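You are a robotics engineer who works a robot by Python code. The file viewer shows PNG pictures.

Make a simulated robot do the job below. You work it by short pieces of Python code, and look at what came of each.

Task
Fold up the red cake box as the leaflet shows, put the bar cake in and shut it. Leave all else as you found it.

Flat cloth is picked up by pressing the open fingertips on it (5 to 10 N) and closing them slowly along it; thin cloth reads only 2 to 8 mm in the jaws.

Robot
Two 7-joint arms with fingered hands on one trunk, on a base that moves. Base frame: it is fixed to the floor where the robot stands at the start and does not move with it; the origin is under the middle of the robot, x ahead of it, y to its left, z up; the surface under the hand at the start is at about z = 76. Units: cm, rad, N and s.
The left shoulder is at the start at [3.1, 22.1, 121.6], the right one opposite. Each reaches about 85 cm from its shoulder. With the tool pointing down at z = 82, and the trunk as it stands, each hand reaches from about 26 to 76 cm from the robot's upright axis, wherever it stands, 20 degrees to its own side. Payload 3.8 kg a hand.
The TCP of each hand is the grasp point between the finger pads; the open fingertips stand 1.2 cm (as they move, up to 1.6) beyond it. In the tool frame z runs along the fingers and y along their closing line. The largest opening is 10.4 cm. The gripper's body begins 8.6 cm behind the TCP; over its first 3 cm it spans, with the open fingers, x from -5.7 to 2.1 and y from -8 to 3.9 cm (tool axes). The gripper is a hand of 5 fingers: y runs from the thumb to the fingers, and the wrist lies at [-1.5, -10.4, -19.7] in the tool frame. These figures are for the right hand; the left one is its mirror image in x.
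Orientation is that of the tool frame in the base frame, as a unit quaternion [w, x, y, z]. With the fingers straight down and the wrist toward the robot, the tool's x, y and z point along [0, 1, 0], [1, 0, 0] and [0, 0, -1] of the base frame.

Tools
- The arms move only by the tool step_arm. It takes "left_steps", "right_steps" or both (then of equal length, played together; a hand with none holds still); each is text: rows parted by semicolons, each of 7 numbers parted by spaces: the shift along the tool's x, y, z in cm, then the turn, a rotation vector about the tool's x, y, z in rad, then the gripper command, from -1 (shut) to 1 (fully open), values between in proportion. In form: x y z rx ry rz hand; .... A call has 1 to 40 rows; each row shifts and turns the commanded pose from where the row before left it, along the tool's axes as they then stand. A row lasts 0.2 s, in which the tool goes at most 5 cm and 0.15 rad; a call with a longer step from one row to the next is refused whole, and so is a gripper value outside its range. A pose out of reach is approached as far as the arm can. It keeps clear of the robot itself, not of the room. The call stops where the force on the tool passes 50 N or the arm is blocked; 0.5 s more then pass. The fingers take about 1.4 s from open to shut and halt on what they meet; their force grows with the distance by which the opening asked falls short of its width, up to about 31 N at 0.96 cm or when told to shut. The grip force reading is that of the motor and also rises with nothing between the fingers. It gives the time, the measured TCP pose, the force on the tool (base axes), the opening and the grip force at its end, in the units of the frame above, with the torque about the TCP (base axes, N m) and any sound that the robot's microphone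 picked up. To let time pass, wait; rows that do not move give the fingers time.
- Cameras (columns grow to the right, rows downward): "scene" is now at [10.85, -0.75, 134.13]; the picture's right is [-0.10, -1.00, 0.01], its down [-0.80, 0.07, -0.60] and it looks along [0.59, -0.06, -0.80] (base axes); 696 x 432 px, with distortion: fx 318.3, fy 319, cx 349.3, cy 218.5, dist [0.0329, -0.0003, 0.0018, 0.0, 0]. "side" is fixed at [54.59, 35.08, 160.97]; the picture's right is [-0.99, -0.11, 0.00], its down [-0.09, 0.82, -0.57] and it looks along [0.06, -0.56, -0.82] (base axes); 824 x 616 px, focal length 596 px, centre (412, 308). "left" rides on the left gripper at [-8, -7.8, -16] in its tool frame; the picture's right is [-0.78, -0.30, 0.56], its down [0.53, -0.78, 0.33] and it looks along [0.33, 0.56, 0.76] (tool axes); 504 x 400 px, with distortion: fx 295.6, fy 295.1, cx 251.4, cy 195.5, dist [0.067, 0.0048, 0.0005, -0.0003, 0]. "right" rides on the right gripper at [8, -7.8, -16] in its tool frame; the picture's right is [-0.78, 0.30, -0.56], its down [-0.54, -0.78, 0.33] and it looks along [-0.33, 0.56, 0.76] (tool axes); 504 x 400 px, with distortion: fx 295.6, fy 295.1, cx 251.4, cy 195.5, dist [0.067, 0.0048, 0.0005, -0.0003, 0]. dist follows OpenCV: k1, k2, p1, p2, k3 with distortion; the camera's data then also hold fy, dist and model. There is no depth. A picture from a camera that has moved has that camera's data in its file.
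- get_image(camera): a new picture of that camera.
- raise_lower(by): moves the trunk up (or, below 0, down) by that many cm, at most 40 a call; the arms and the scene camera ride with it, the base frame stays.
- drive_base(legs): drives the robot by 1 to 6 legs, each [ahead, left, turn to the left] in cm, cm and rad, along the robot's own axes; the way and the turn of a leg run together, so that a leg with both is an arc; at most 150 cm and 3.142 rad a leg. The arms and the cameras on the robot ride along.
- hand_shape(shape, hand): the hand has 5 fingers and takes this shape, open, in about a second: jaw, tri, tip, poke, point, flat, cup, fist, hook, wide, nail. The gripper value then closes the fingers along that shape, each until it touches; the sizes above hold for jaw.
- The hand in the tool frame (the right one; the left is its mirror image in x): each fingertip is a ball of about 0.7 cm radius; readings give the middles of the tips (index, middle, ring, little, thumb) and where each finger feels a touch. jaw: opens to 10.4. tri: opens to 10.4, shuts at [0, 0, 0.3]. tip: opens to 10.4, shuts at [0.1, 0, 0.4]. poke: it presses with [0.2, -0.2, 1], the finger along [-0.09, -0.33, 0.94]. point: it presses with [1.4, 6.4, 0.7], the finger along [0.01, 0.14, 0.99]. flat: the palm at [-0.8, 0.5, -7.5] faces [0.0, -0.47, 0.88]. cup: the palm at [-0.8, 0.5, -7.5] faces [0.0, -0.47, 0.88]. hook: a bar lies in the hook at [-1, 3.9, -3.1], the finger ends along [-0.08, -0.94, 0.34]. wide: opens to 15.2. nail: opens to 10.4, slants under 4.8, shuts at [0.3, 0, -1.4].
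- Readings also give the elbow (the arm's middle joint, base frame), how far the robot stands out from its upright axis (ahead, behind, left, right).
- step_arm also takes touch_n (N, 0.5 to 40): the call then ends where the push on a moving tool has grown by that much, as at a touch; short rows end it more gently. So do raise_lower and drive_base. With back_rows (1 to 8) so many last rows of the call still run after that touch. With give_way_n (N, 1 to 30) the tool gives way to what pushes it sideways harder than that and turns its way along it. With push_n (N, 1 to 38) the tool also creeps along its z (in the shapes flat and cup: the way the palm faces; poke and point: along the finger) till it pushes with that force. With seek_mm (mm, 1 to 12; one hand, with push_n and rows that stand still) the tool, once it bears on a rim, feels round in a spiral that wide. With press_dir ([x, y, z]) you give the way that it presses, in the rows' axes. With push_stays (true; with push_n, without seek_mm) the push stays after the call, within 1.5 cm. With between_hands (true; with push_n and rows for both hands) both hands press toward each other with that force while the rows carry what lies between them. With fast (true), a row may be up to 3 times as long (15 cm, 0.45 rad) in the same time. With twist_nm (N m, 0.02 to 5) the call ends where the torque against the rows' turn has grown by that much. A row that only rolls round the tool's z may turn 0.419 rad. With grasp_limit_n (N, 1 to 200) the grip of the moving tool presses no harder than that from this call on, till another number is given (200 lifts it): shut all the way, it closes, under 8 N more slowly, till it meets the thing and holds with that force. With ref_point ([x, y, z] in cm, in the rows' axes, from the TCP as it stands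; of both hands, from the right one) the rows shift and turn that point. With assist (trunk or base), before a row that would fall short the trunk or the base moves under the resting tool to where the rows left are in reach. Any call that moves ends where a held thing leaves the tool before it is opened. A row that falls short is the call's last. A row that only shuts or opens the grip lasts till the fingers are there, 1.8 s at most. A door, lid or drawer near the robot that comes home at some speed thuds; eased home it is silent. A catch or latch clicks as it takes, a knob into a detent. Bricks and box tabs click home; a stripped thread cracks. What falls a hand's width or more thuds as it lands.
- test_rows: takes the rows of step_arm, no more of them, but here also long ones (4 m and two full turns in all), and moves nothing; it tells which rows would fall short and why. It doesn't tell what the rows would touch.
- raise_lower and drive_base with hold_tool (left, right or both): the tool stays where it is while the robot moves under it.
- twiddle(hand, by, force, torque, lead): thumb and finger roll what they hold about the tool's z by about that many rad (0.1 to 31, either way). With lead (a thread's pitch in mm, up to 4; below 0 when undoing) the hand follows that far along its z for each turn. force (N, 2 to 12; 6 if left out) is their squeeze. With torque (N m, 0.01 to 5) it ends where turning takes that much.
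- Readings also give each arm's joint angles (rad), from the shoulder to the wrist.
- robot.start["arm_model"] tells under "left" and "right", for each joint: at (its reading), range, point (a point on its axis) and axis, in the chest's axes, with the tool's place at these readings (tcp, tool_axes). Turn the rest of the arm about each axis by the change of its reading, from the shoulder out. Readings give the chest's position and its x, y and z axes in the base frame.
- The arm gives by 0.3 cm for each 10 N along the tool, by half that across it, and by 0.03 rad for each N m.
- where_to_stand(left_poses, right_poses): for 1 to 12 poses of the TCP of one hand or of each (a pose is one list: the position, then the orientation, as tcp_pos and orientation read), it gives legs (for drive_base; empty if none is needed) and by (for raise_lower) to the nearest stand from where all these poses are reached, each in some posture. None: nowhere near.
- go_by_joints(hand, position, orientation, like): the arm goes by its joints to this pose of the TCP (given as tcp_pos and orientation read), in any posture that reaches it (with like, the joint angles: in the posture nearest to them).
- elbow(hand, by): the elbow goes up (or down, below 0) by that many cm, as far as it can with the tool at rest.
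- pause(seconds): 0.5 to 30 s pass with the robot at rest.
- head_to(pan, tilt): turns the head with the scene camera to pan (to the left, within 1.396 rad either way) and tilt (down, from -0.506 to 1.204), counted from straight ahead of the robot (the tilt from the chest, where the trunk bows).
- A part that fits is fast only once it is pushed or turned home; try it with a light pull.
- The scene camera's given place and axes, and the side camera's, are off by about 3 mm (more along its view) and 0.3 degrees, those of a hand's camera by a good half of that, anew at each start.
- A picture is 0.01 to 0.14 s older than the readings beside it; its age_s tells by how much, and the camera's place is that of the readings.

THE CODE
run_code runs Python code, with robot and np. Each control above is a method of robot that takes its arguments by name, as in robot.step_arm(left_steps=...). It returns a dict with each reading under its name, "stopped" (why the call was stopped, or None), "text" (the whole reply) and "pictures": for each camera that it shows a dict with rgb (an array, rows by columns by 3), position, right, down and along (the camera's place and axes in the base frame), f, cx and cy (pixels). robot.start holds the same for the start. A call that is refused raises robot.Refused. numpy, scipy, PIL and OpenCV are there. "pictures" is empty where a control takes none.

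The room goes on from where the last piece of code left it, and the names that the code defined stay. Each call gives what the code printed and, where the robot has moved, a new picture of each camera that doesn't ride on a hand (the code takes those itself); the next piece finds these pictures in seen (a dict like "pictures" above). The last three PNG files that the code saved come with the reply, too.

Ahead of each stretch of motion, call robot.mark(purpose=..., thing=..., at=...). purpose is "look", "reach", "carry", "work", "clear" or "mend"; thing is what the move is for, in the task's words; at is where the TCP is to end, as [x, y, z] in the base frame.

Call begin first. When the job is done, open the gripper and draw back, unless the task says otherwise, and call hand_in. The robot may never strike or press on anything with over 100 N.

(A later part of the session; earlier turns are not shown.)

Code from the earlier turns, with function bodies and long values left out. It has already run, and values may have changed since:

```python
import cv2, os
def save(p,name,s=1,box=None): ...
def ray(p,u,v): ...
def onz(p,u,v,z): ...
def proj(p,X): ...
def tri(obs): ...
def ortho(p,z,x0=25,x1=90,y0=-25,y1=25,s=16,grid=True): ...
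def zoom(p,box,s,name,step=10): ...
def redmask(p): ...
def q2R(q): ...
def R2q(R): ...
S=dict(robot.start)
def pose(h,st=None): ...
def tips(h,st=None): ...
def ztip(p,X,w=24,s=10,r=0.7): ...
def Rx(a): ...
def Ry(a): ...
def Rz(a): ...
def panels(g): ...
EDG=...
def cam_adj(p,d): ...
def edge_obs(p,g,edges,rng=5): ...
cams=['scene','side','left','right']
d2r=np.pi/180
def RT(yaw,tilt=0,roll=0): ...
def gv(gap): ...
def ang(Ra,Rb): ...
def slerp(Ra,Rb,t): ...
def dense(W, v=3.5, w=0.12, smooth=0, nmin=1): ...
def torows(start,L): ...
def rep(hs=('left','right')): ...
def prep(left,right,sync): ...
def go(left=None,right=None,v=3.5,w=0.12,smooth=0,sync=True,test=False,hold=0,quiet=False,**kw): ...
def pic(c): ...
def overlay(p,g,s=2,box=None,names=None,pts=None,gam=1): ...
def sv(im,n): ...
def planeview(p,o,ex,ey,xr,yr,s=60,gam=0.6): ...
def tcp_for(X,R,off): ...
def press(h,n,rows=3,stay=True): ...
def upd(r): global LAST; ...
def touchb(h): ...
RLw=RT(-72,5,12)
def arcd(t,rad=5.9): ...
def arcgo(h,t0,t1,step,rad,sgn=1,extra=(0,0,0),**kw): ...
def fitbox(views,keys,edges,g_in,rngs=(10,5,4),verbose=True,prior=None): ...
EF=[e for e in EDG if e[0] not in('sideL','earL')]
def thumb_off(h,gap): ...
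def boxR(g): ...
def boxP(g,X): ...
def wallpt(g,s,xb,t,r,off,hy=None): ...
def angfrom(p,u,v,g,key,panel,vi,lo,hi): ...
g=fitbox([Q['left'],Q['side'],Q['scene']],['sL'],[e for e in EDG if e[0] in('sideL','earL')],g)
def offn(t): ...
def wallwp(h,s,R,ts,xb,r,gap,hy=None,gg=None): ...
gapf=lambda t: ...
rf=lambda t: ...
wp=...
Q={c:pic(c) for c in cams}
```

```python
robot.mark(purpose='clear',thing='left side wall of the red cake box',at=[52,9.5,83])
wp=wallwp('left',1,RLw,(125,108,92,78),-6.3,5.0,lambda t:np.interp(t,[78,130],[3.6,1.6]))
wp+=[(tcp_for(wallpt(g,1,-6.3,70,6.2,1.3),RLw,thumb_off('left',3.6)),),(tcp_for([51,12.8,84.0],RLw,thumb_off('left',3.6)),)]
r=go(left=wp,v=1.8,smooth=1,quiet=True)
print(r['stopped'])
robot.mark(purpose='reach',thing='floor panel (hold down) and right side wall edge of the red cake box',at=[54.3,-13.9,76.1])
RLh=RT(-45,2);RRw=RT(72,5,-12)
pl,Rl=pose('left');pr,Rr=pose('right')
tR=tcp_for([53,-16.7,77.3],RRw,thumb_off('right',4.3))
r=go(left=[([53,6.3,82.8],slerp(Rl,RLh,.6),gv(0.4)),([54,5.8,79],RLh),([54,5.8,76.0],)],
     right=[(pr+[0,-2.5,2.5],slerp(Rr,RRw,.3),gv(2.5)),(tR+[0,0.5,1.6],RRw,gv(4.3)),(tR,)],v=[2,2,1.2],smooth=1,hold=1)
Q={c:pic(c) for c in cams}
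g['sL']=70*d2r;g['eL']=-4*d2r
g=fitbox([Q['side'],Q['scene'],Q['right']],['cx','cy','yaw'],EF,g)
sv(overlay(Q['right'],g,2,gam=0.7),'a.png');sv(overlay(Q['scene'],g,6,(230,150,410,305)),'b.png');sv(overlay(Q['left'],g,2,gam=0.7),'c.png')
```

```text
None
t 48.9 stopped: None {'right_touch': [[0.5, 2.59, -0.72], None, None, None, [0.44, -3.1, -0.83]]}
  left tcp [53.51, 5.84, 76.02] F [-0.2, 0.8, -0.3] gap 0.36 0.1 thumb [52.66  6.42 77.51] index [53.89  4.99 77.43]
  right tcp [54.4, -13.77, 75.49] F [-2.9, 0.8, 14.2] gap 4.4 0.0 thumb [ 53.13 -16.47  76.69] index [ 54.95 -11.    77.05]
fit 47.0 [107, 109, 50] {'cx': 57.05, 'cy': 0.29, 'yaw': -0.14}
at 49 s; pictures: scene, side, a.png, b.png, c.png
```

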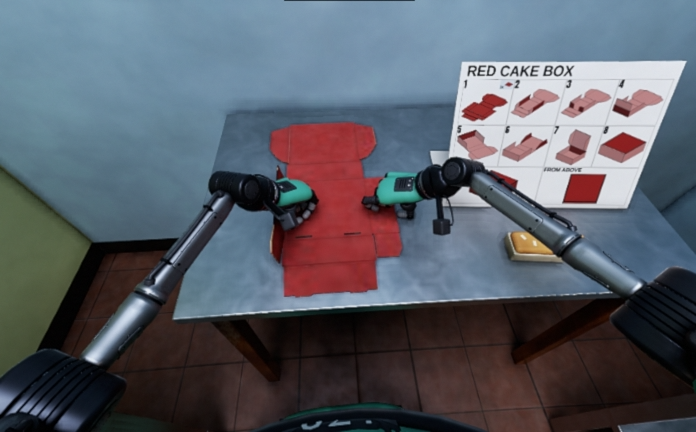

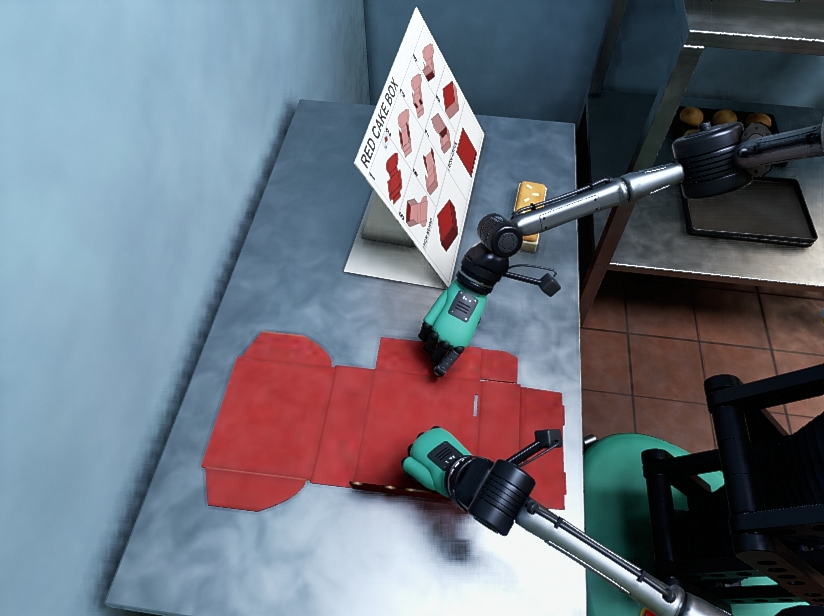

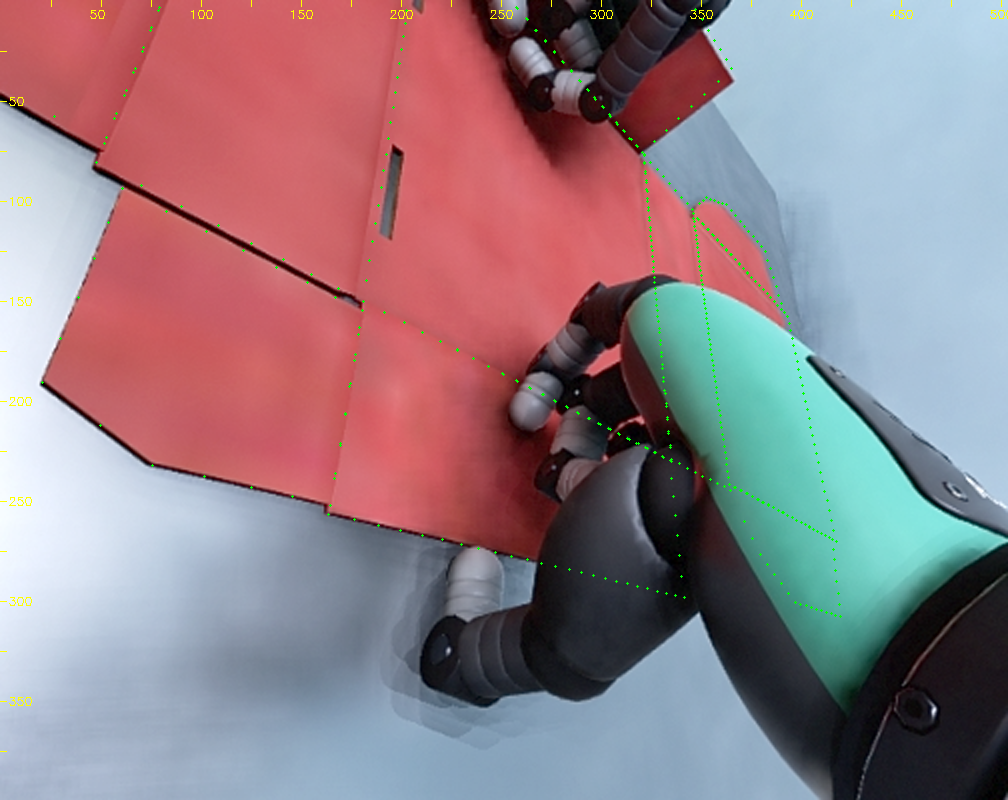

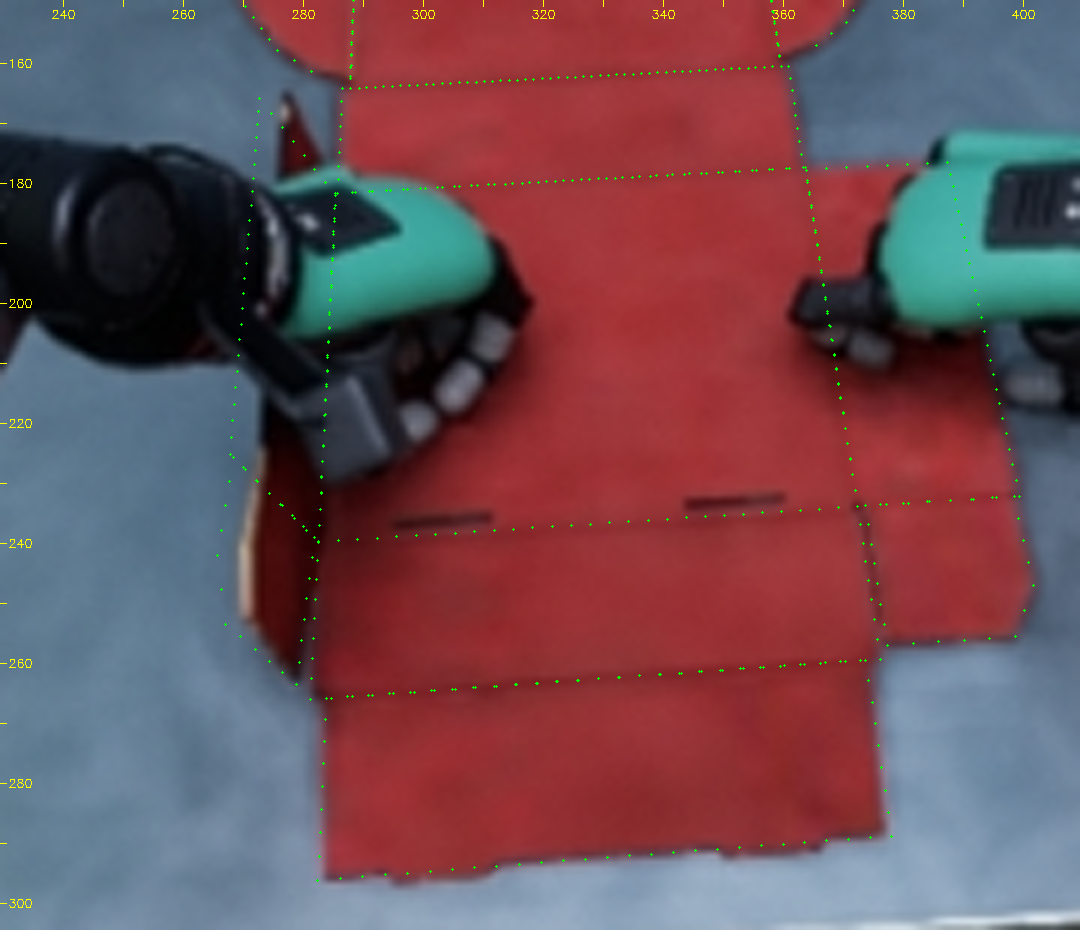

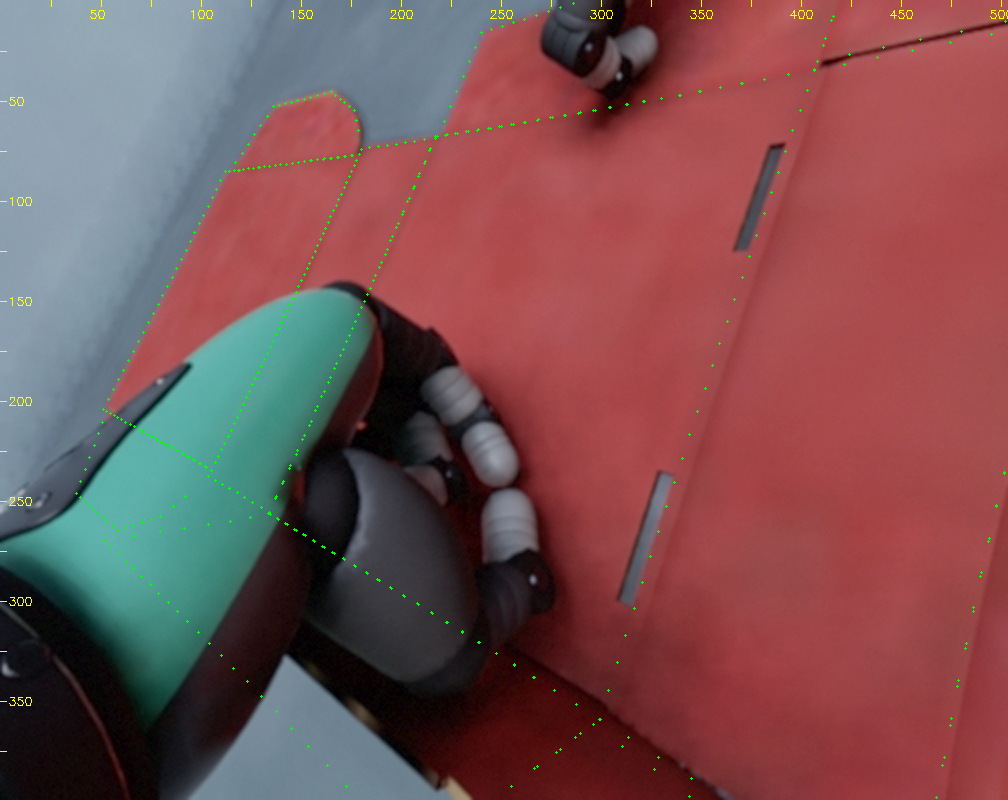

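```python
g['sL']=79*d2r
g=fitbox([Q['right'],Q['side'],Q['scene']],['sL','eL'],[e for e in EDG if e[0] in('sideL','earL')],g,rngs=(5,4))
robot.mark(purpose='work',thing='hold down the floor panel of the red cake box',at=[53.5,5.8,75.4])
pl,Rl=pose('left');pr,Rr=pose('right')
r=go(left=[(pl+[0,0,-0.6],)],right=[(pr+[0,0,0.5],)],v=0.25);touchb('left');touchb('right')
r=press('left',22,rows=5)
robot.mark(purpose='work',thing='right side wall of the red cake box: nail under its edge',at=[54.4,-13.2,75.6])
print(panels(g)['sideR'].round(2))
pr,Rr=pose('right');print(tips('right')[4])
dy=(boxP(g,[-4,-(g['w']+g['hs']),0])[1]-0.66+0.7)-tips('right')[4][1];print(dy)
r=go(right=[(pr+[0,dy,0],)],v=0.25,push_n=3.5,hold=3);touchb('right');print(S['right_fingertips'])
```

```text
fit 0.1 [7, 0, 0] {'sL': 80.88, 'eL': -4.0}
t 50.0 stopped: None {'left_touch': [[-0.77, 1.15, -0.77], None, None, None, [-0.25, -1.04, -0.71]], 'right_touch': [[0.45, 2.65, -0.51], None, None, None, [0.56, -3.12, -0.8]]}
  left tcp [53.79, 5.86, 75.67] F [0.0, 0.8, 2.3] gap 0.42 0.0 thumb [52.94  6.44 77.16] index [54.17  5.01 77.08]
  right tcp [54.45, -13.8, 75.55] F [1.2, 1.5, 6.1] gap 4.29 0.1 thumb [ 53.19 -16.51  76.75] index [ 55.   -11.03  77.11]
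   touch left 0 base [54.04  4.52 76.47] rel tip (tool) [-0.45  0.24  0.61]
   touch left 4 base [52.86  6.43 76.35] rel tip (tool) [-0.06 -0.08  0.81]
   touch right 0 base [ 54.73 -11.15  76.17] rel tip (tool) [ 0.41 -0.27  0.86]
   touch right 4 base [ 52.8  -16.59  75.97] rel tip (tool) [ 0.49 -0.26  0.68]
t 51.6 stopped: None {'left_touch': [[-0.63, 0.61, -1.24], None, None, None, [-0.07, -0.53, -1.21]], 'right_touch': [[0.6, 2.52, -0.66], None, None, None, [0.34, -2.98, -0.78]]}
  left tcp [54.23, 5.54, 75.19] F [1.9, -0.4, 17.5] gap 0.53 6.6 thumb [53.53  5.82 77.09] index [54.14  4.96 76.95]
  right tcp [54.33, -14.01, 75.56] F [0.0, 0.6, 6.3] gap 4.32 0.0 thumb [ 53.03 -16.78  76.8 ] index [ 54.88 -11.24  77.11]
[[ 65.38  -9.43  76.28]
 [ 65.37 -15.39  76.28]
 [ 48.52 -15.34  76.28]
 [ 48.53  -9.39  76.28]]
[ 53.03491132 -16.78204471  76.80044888]
1.4673638976729713
t 53.9 stopped: None {'left_touch': [[-0.71, 0.6, -1.19], None, None, None, [-0.14, -0.7, -1.19]], 'right_touch': [None, None, None, None, [0.51, -2.4, -0.78]]}
  left tcp [54.28, 5.72, 75.24] F [0.7, 6.6, 22.8] gap 0.58 5.2 thumb [53.52  6.03 77.07] index [54.19  5.14 77.  ]
  right tcp [54.05, -13.41, 75.5] F [-1.6, -14.6, -0.3] gap 3.32 15.2 thumb [ 53.   -16.1   76.72] index [ 54.03 -11.59  77.12]
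   touch right 4 base [ 52.67 -15.53  75.99] rel tip (tool) [0.64 0.39 0.64]
[[0.26, 1.83, -1.58], [-0.84, -0.27, -5.13], [-2.44, -0.67, -5.89], [-3.71, -0.81, -6.55], [-0.13, -2.79, -1.42]]
at 54 s; pictures: scene, side
```

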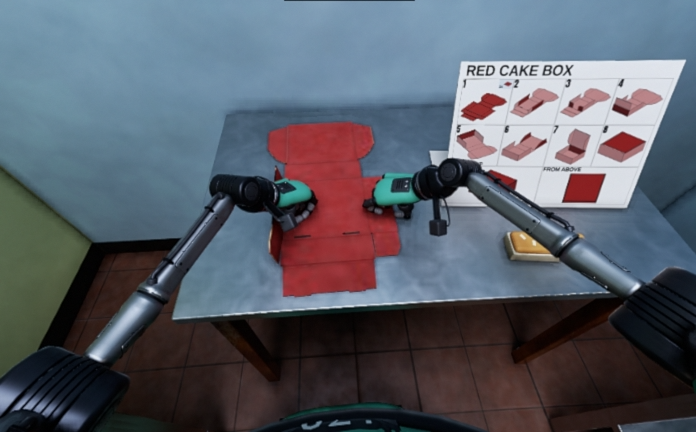

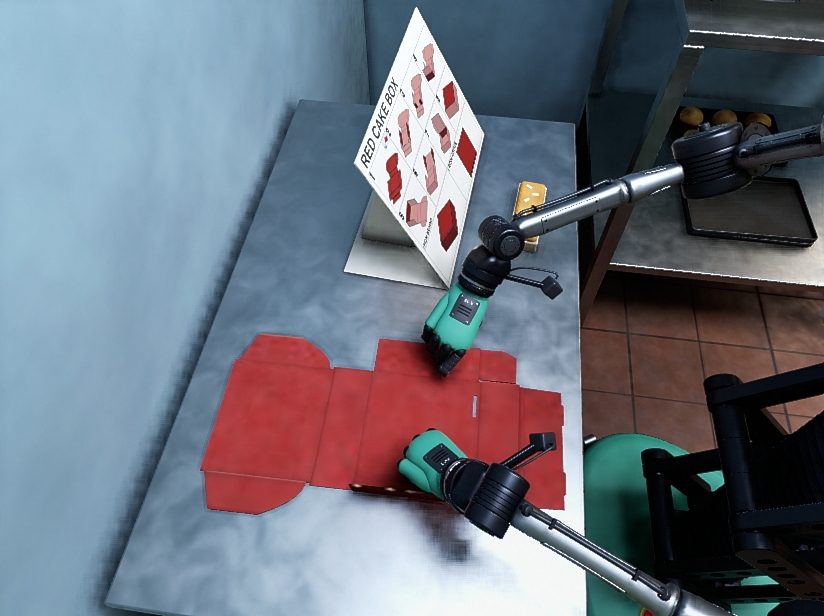

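```python
Q={c:pic(c) for c in cams}
g=fitbox([Q['side'],Q['scene'],Q['right']],['cx','cy','yaw'],EF,g)
sv(overlay(Q['right'],g,5,(130,150,340,350),gam=0.7),'a.png');sv(overlay(Q['left'],g,6,(220,0,400,110),gam=0.7),'b.png')
print(LAST['text'])
```

```text
fit 50.9 [113, 108, 32] {'cx': 57.11, 'cy': 0.55, 'yaw': 0.48}
time_s: 53.9
left_tcp_pos: [54.28, 5.72, 75.24]
left_orientation: [0.02, 0.923, 0.383, 0.01]
left_ft_force: [0.7, 6.6, 22.8]
left_mean force: [0.42, 2.59, 22.07]
left_still pressing with: 22
left_torque: [-0.13, 0.05, 0.05]
left_finger_gap: 0.58
left_gripper_force: 5.2
left_shape: nail
left_fingertips: [[-0.47, 0.42, -1.74], [0.76, -0.29, -5.68], [2.46, -0.51, -6.38], [3.68, -0.63, -6.91], [-0.31, -0.68, -1.86]]
left_touch: [[-0.71, 0.6, -1.19], -, -, -, [-0.14, -0.7, -1.19]]
left_joint angles: [0.503, 0.257, -0.555, 1.33, 0.689, -0.941, -0.419]
left_elbow: [16.99, 28.07, 96.87]
right_tcp_pos: [54.05, -13.41, 75.5]
right_orientation: [0.109, 0.159, 0.981, 0.018]
right_ft_force: [-1.6, -14.6, -0.3]
right_mean force: [-1.24, -9.88, 4.14]
right_torque: [0.1, -0.02, 0.15]
right_finger_gap: 3.32
right_gripper_force: 15.2
right_shape: nail
right_fingertips: [[0.26, 1.83, -1.58], [-0.84, -0.27, -5.13], [-2.44, -0.67, -5.89], [-3.71, -0.81, -6.55], [-0.13, -2.79, -1.42]]
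right_touch: [-, -, -, -, [0.51, -2.4, -0.78]]
right_joint angles: [0.628, 0.574, -0.791, 1.323, 1.274, -0.836, -1.077]
right_elbow: [18.41, -36.15, 101.03]
right joints allow a turn about the tool's z of: [2.094, -1.396]
trunk travel left (down, up): [-29.0, 16.6]
robot x, y, heading: [-0.08, -0.22, -0.001]
stands out: [60.0, 31.6, 35.3, 44.3]
chest position: [-1.11, -0.2, 121.89]
chest axes: [[0.9974, 0.0, -0.0718], [0.0001, 1.0, 0.0013], [0.0718, -0.0013, 0.9974]]
head pan, tilt: [-0.098, 0.859]
at 54 s; pictures: a.png, b.png
```

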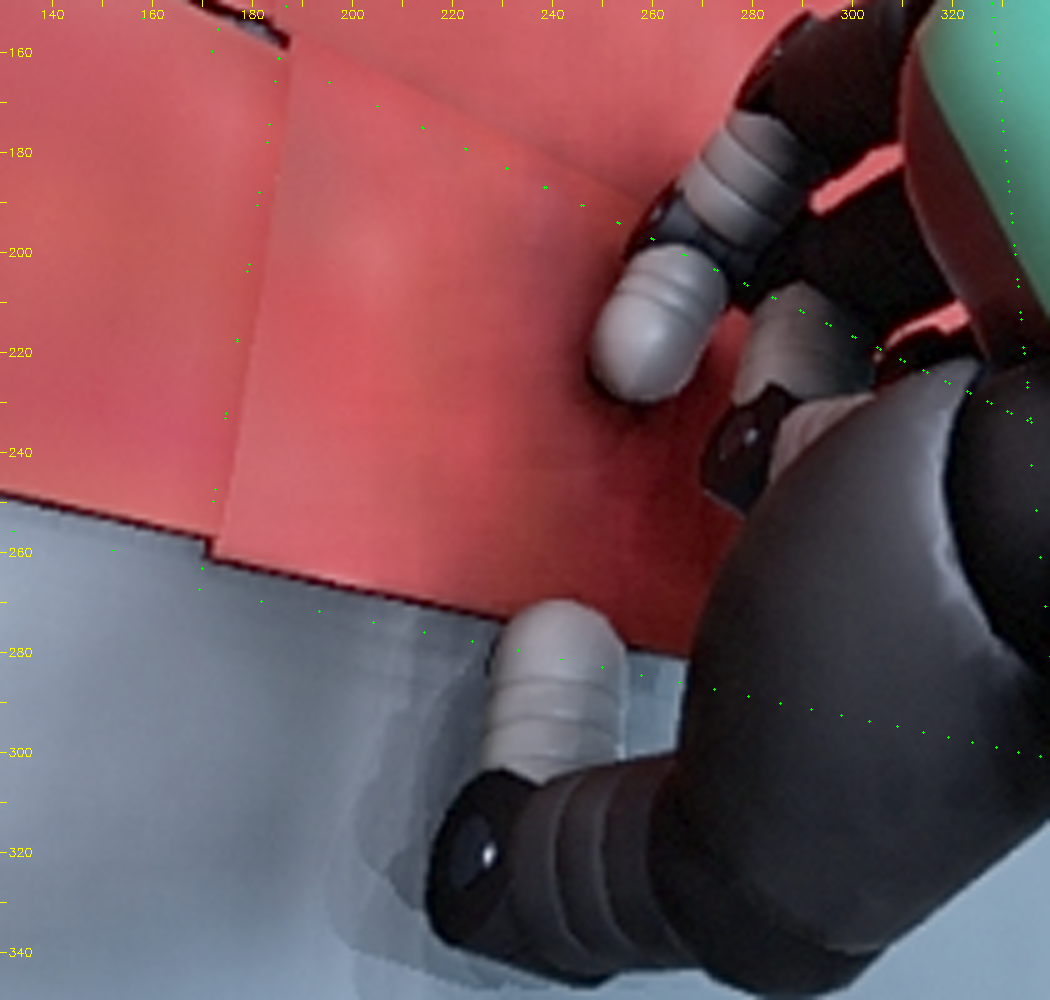

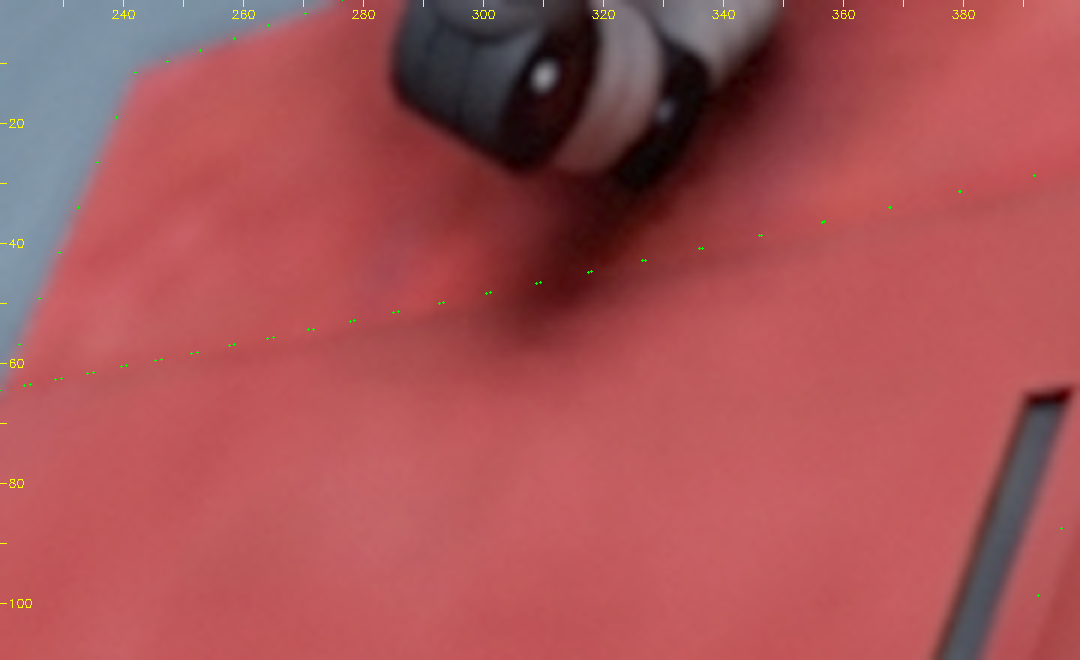

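```python
robot.mark(purpose='work',thing='right side wall of the red cake box: fold up',at=[54.1,-10.6,80.4])
p,R=pose('right')
r=go(right=[(p+arcd(t)*[1,-1,1]+[0,-0.03*t/8,0.1*t/8],) for t in (2,4,6,9,12)],hold=1);touchb('right');print(S['right_fingertips'])
q=pic('right');sv(overlay(q,g,2,gam=0.7),'a.png')
```

```text
t 55.9 stopped: None {'left_touch': [[-0.68, 0.58, -1.23], None, None, None, [-0.07, -0.74, -1.13]], 'right_touch': [None, None, None, None, [0.83, -2.57, -0.69]]}
  left tcp [54.15, 5.72, 75.21] F [1.2, 6.4, 22.2] gap 0.58 6.8 thumb [53.39  6.03 77.04] index [54.04  5.16 77.02]
  right tcp [53.95, -13.04, 76.66] F [0.1, -11.2, -0.7] gap 4.32 0.0 thumb [ 52.63 -15.91  77.79] index [ 54.44 -10.23  78.21]
   touch right 4 base [ 52.25 -15.22  76.98] rel tip (tool) [0.74 0.48 0.71]
[[0.1, 2.93, -1.4], [-0.98, -0.22, -4.71], [-2.46, -0.81, -5.45], [-3.67, -0.86, -6.19], [0.09, -3.05, -1.4]]
at 56 s; pictures: scene, side, a.png
```

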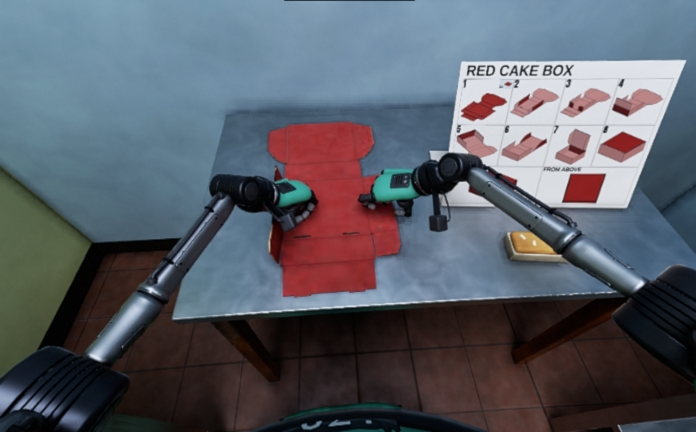

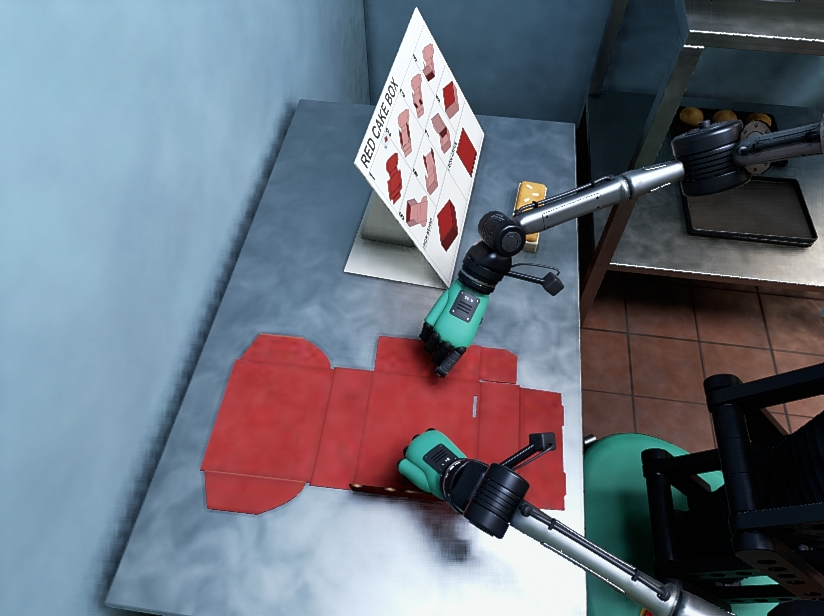

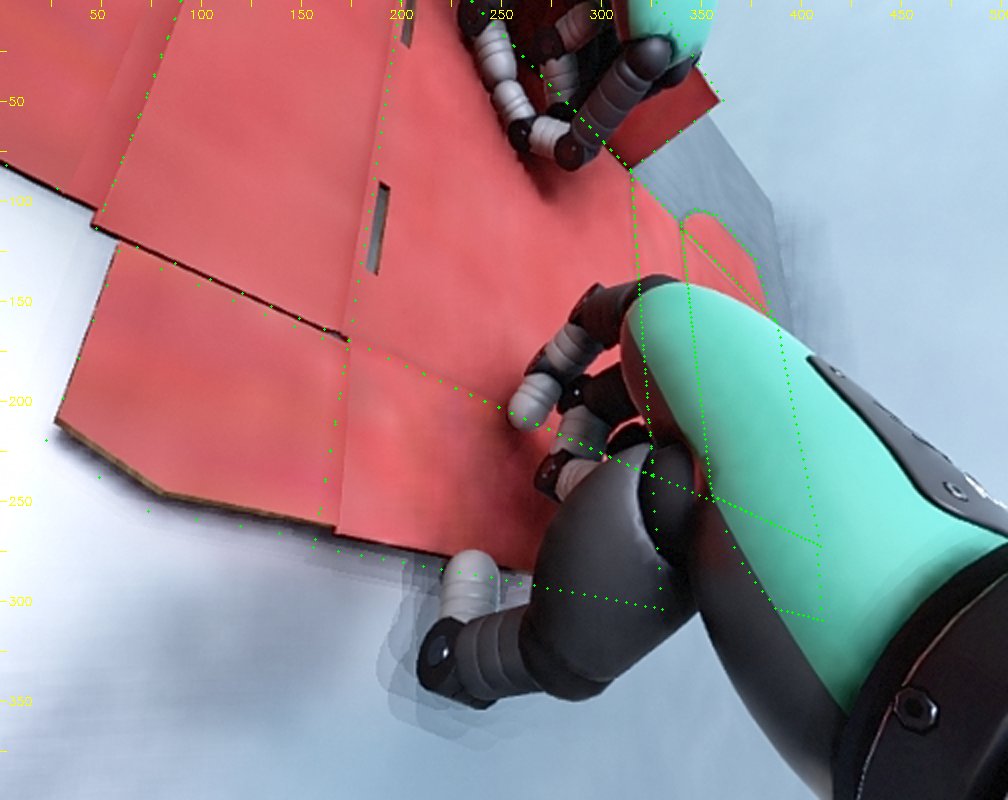

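```python
r=arcgo('right',9,57,4,5.85,sgn=-1,extra=(0,0.1,-0.15));touchb('right')
p,R=pose('right')
r=go(right=[(p+[0,-0.7,0.4],),(p+[0,-2.0,0.1],),(p+[0,-3.3,-1.2],)],v=1.3,quiet=True)
Q={c:pic(c) for c in cams}
EB=[e for e in EDG if e[0] not in('sideL','earL','sideR','earR')]
g=fitbox([Q['side'],Q['scene']],['cx','cy','yaw'],EB,g)
g['sR']=25*d2r
g=fitbox([Q['right'],Q['side'],Q['scene']],['sR'],[e for e in EDG if e[0] in('sideR','earR')],g)
rep(('right',))
if g['sR']>18*d2r:
    wp=[(tcp_for(wallpt(g,-1,-5.5,22,6.9,0.95),RRw,thumb_off('right',4.3)),)]
    wp+=wallwp('right',-1,RRw,(27,38,50,62,75,88,101,114,124),-6.3,lambda t:5.0,lambda t:np.interp(t,[40,90],[4.3,2.2]))
    r=go(right=wp,v=1.4);touchb('right')
sv(overlay(pic('right'),g,2,gam=0.7),'a.png')
```

```text
t 59.3 stopped: None {'left_touch': [[-0.69, 0.61, -1.24], None, None, None, [-0.12, -0.7, -1.29]]}
  left tcp [54.14, 5.72, 75.21] F [1.1, 4.7, 22.9] gap 0.59 6.6 thumb [53.38  6.04 77.04] index [54.11  5.04 77.  ]
  right tcp [54.17, -9.88, 80.57] F [0.2, 0.3, 0.2] gap 4.28 0.0 thumb [ 52.85 -12.65  81.87] index [54.68 -7.07 82.13]
fit 5.8 [78, 77] {'cx': 57.11, 'cy': 0.51, 'yaw': 0.4}
fit 2.9 [9, 35, 28] {'sR': 19.3}
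t 60.8 stopped: None {'left_touch': [[-0.76, 0.59, -1.21], None, None, None, [-0.13, -0.67, -1.28]]}
  right tcp [54.21, -13.14, 79.48] F [-0.9, -0.6, 0.6] gap 4.28 0.1 thumb [ 52.89 -15.91  80.78] index [ 54.72 -10.33  81.04]
t 64.0 stopped: None {'left_touch': [[-0.69, 0.52, -1.22], None, None, None, [-0.11, -0.75, -1.23]], 'right_touch': [None, None, None, None, [0.9, -1.65, -0.71]]}
  left tcp [54.13, 5.71, 75.21] F [1.7, 3.7, 21.1] gap 0.61 6.9 thumb [53.37  6.03 77.04] index [54.1   5.03 77.  ]
  right tcp [51.84, -5.92, 79.77] F [0.1, -3.6, 0.9] gap 2.42 0.0 thumb [50.74 -7.91 80.89] index [51.86 -3.98 81.17]
   touch right 4 base [50.35 -7.22 80.13] rel tip (tool) [0.74 0.48 0.66]
at 64 s; pictures: scene, side, a.png
```

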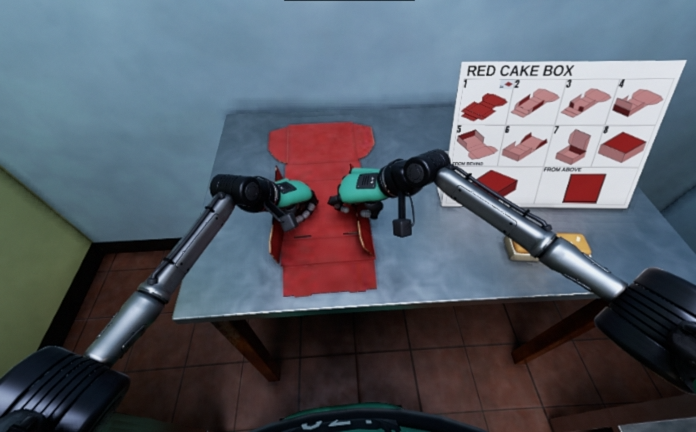

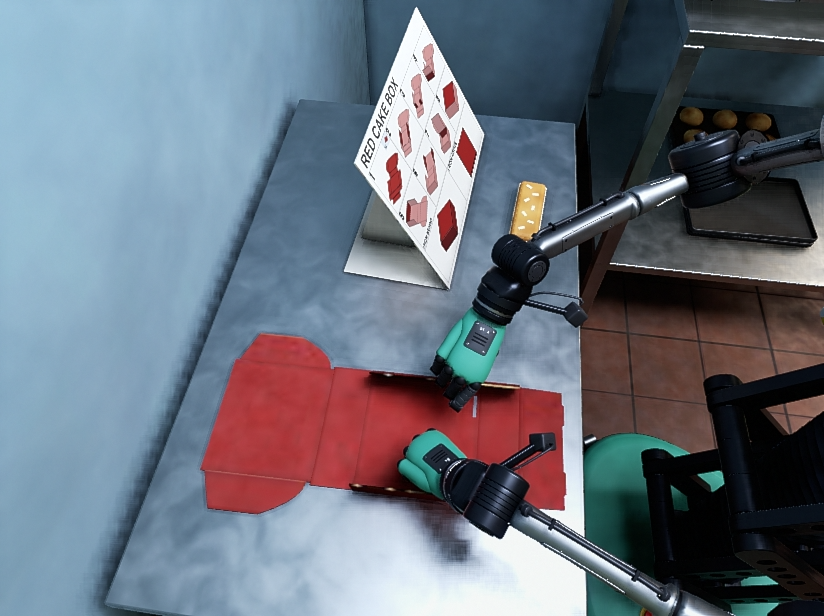

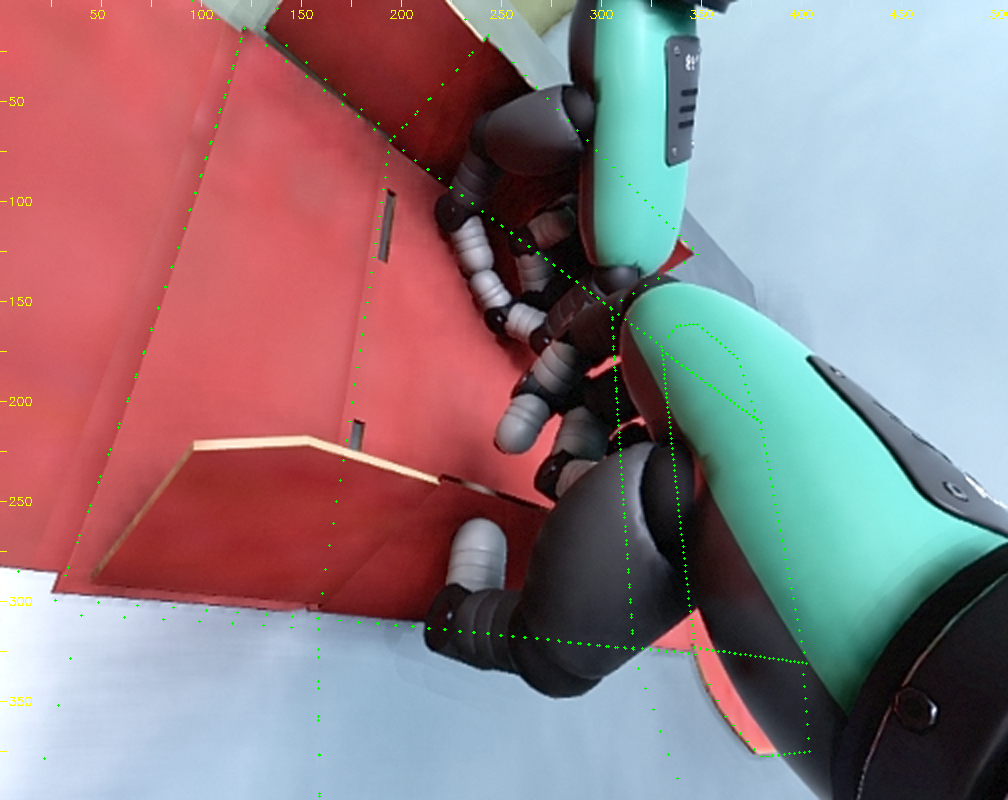

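```python
robot.mark(purpose='work',thing='right side wall of the red cake box: overbend and hold the crease',at=[51.8,-4.4,78.7])
r=go(right=wallwp('right',-1,RRw,(130,135,139,142),-6.3,rf,2.2),v=0.7,touch_n=4,hold=1);touchb('right')
upd(robot.pause(seconds=6));rep(('right',))
Q={c:pic(c) for c in cams}
g['sR']=139*d2r
sv(overlay(Q['right'],g,2,gam=0.7),'a.png');sv(overlay(Q['scene'],g,6,(230,150,410,305)),'b.png')
```

```text
t 66.0 stopped: stopped in row 6 (right hand): the force on the tool changed by as much as was asked; the commanded pose now lies on the row's line, as far along as the tool got {'left_touch': [[-0.74, 0.63, -1.14], None, None, None, [-0.08, -0.64, -1.31]], 'right_touch': [None, None, None, None, [0.82, -1.37, -0.76]]}
  left tcp [54.12, 5.71, 75.21] F [2.3, 3.7, 20.8] gap 0.61 7.4 thumb [53.36  6.02 77.04] index [54.09  5.03 77.  ]
  right tcp [52.02, -4.59, 79.27] F [-1.6, -3.0, 1.8] gap 2.19 0.1 thumb [50.88 -6.36 80.52] index [52.04 -2.64 80.67]
   touch right 4 base [50.68 -5.64 79.73] rel tip (tool) [0.58 0.55 0.74]
t 72.0 stopped: None {'left_touch': [[-0.72, 0.52, -1.23], None, None, None, [-0.03, -0.55, -1.24]], 'right_touch': [None, None, None, None, [0.79, -1.37, -0.76]]}
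  right tcp [52.0, -4.59, 79.26] F [0.5, -2.0, 2.6] gap 2.24 0.2 thumb [50.86 -6.36 80.51] index [52.02 -2.65 80.66]
at 72 s; pictures: scene, side, a.png, b.png
```

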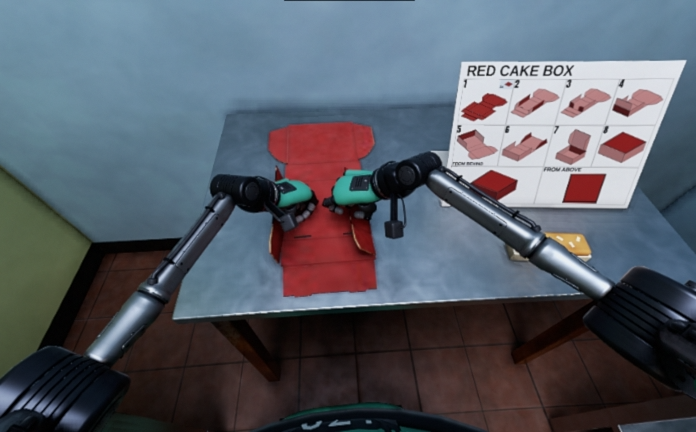

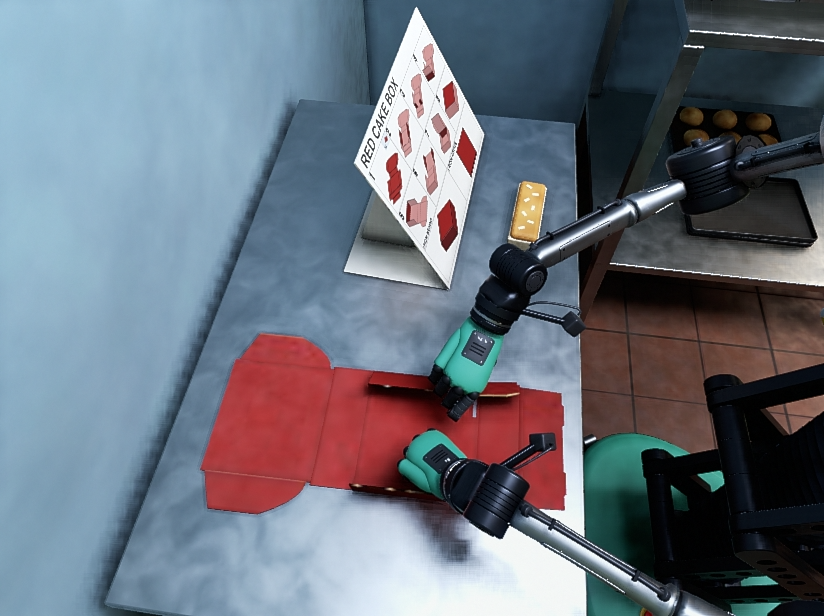

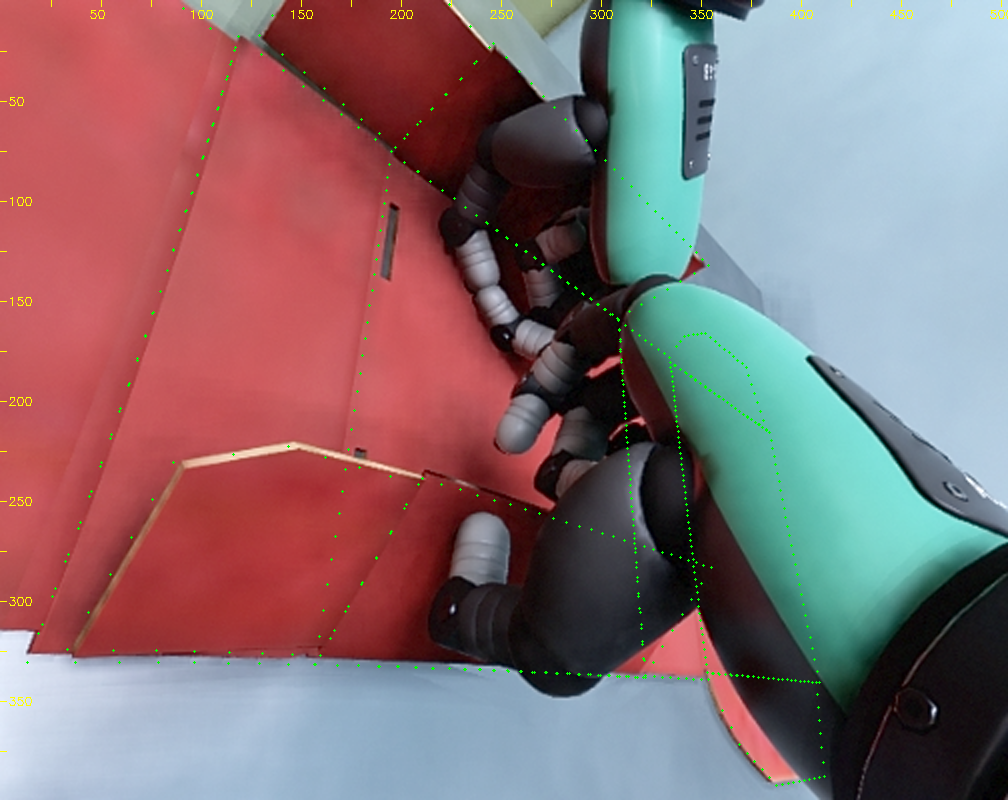

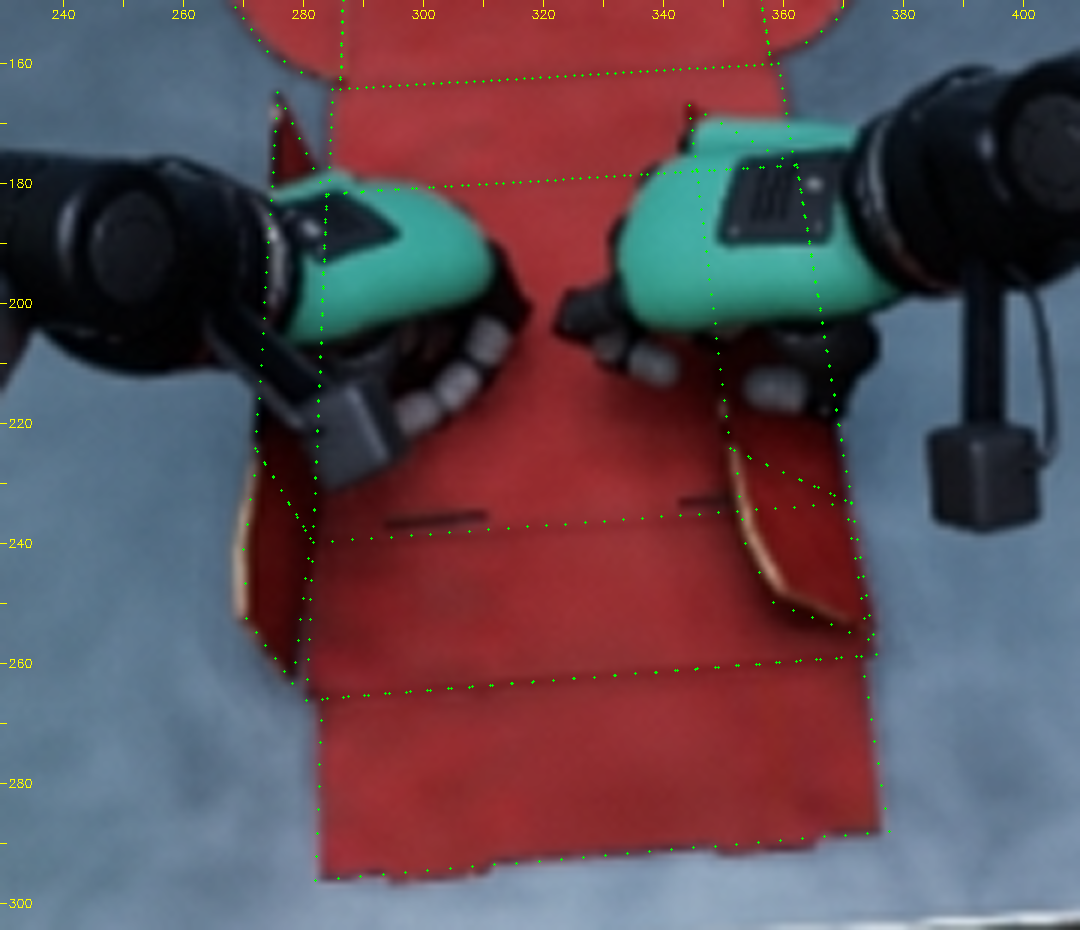

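```python
SH={'left':'nail','right':'nail'}
def handcaps(h,shape,gap):
    A=np.array;C=[];s=(gap+1.45)/2
    def chain(n,P_,r):
        for i in range(len(P_)-1):C.append((n,A(P_[i],float),A(P_[i+1],float),r[i]))
    def straight(m,t):
        m,t=A(m,float),A(t,float);return [m,m+0.53*(t-m)+[0,0.85,0.15],m+0.8*(t-m)+[0,0.5,0.1],t]
    if shape=='nail':
        chain('index',[(1,2.9,-7.9),(.5,3.55+.7*s,-3.1-.25*s),(.3,s+1.7,-1.45),(.2,s,-1.38)],[.95,.85,.72])
        chain('thumb',[(0,-4.3,-9),(.2,-3.6-.45*s,-5.4),(.2,-s-2.3,-1.95),(.2,-s,-1.54)],[1.7,.95,.78])
    else:
        chain('index',straight((1,2.9,-7.9),(.1 if shape=='tip' else .6,s,.35)),[.95,.85,.72])
        chain('thumb',[(0,-4.3,-9),(0,-3.4-.38*s,-5.3),(0,-1.5-.75*s,-2.0),(0,-s,.25)],[1.7,.95,.78])
    if shape in('nail','tip'):
        chain('middle',[(-1,3.2,-8.2),(-1,2.8,-3.3),(-1,.2,-3.2),(-.96,-.38,-4.74)],[.95,.85,.72])
    else: chain('middle',straight((-1,3.2,-8.2),(-1.1,s,.4)),[.95,.85,.72])
    if shape!='jaw':
        chain('ring',[(-2.9,2.9,-8.3),(-2.8,2.3,-3.9),(-2.7,-.1,-4),(-2.57,-.72,-5.53)],[.95,.85,.72])
        chain('little',[(-4.7,2.2,-8.4),(-4.3,1.9,-5),(-3.9,0,-4.9),(-3.65,-.78,-6.2)],[.9,.8,.7])
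    else:
        chain('ring',straight((-2.9,2.9,-8.3),(-2.8,s+.1,0)),[.95,.85,.72])
        chain('little',straight((-4.7,2.2,-8.4),(-4.3,s*.9+.35,-1.5)),[.9,.8,.7])
    for x in(.6,-1.8,-4.2): C.append(('palm',A([x,2.2,-8.9]),A([x*.7-.4,-5.5,-12.3]),1.6))
    C.append(('wrist',A([-1.5,-6.8,-14.8]),A([-1.5,-9.3,-18.3]),3.4));C.append(('wrist',A([-4,-10.4,-19.7]),A([1,-10.4,-19.7]),3.6))
    C.append(('cam',A([8.3,-8.3,-16.7]),A([8.5,-8.6,-17.1]),2.2));C.append(('strut',A([1.5,-8.6,-17.3]),A([8.3,-8.6,-17.3]),0.9))
    m=A([-1,1,1]) if h=='left' else 1
    return [(n,a*m,b*m,r) for n,a,b,r in C]
def spheres(h,p,R,gap,shape=None):
    N=[];X=[];r_=[]
    for n,a,b,r in handcaps(h,shape or SH[h],gap):
        for t in np.linspace(0,1,max(2,int(np.linalg.norm(b-a)/0.5)+1)):
            N.append(n);X.append(p+R@(a+t*(b-a)));r_.append(r)
    return np.array(N),np.array(X),np.array(r_)
def polydist(X,V):
    n=np.cross(V[1]-V[0],V[2]-V[1]);n/=np.linalg.norm(n);d=(X-V[0])@n;ins=np.ones(len(X),bool);de=np.full(len(X),1e9)
    for i in range(len(V)):
        A_,B=V[i],V[(i+1)%len(V)];e=B-A_
        ins&=(np.cross(e,X-A_)@n)>=0
        t=np.clip((X-A_)@e/(e@e),0,1);de=np.minimum(de,np.linalg.norm(X-A_-t[:,None]*e,axis=1))
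    return np.where(ins,np.abs(d),de)
LEAF=np.array([[54.8,-26.5,76],[70.1,-28.1,102.2],[65.7,-69.8,102.1],[50.7,-68.2,76]]);LEAF2=np.array([[54.8,-26.5,76],[70.1,-28.1,102.2],[73.9,-28.6,76]])
def clear(sp,gg,lim=0.6,other=None):
    N,X,r=sp;out={}
    pn=dict(panels(gg));pn['leaf']=LEAF;pn['leaf2']=LEAF2
    for k,V in pn.items():
        d=polydist(X,V)-r-0.1
        for n in set(N):
            m=d[N==n].min()
            if m<(lim if 'leaf' not in k else 3): out[f'{n}-{k}']=round(float(m),2)
    if other is not None:
        Dm=np.linalg.norm(X[:,None]-other[1][None],axis=2)-r[:,None]-other[2][None];i,j=np.unravel_index(Dm.argmin(),Dm.shape)
        out[f'HH {N[i]}-{other[0][j]}']=round(float(Dm.min()),1)
    return out
def nowsph(h): return spheres(h,*pose(h),S[h+'_finger_gap'])
def drawhands(p,im,box,s,hs=('left','right')):
    for h in hs:
        N,X,r=nowsph(h)
        for x,rr in list(zip(X,r))[::2]:
            z=(x-p['position'])@p['along']
            if z>8: cv2.circle(im,tuple(((proj(p,x)-box[:2]+.5)*s).astype(int).tolist()),int(s*rr*p['f']/z),(255,255,0),1)
    return im
bx=(200,150,450,260);sv(drawhands(Q['scene'],overlay(Q['scene'],None,5,bx,gam=0.6),bx,5),'a.png')
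bx=(370,280,600,550);sv(drawhands(Q['side'],overlay(Q['side'],None,4,bx,gam=0.6),bx,4),'b.png')
bx=(180,0,400,220);sv(drawhands(Q['right'],overlay(Q['right'],None,5,bx,gam=0.6),bx,5,('left',)),'c.png')
print(clear(nowsph('right'),g,other=nowsph('left')))
```

```text
{'thumb-sideR': 0.43, 'HH index-palm': 2.4}
at 72 s; pictures: a.png, b.png, c.png
```

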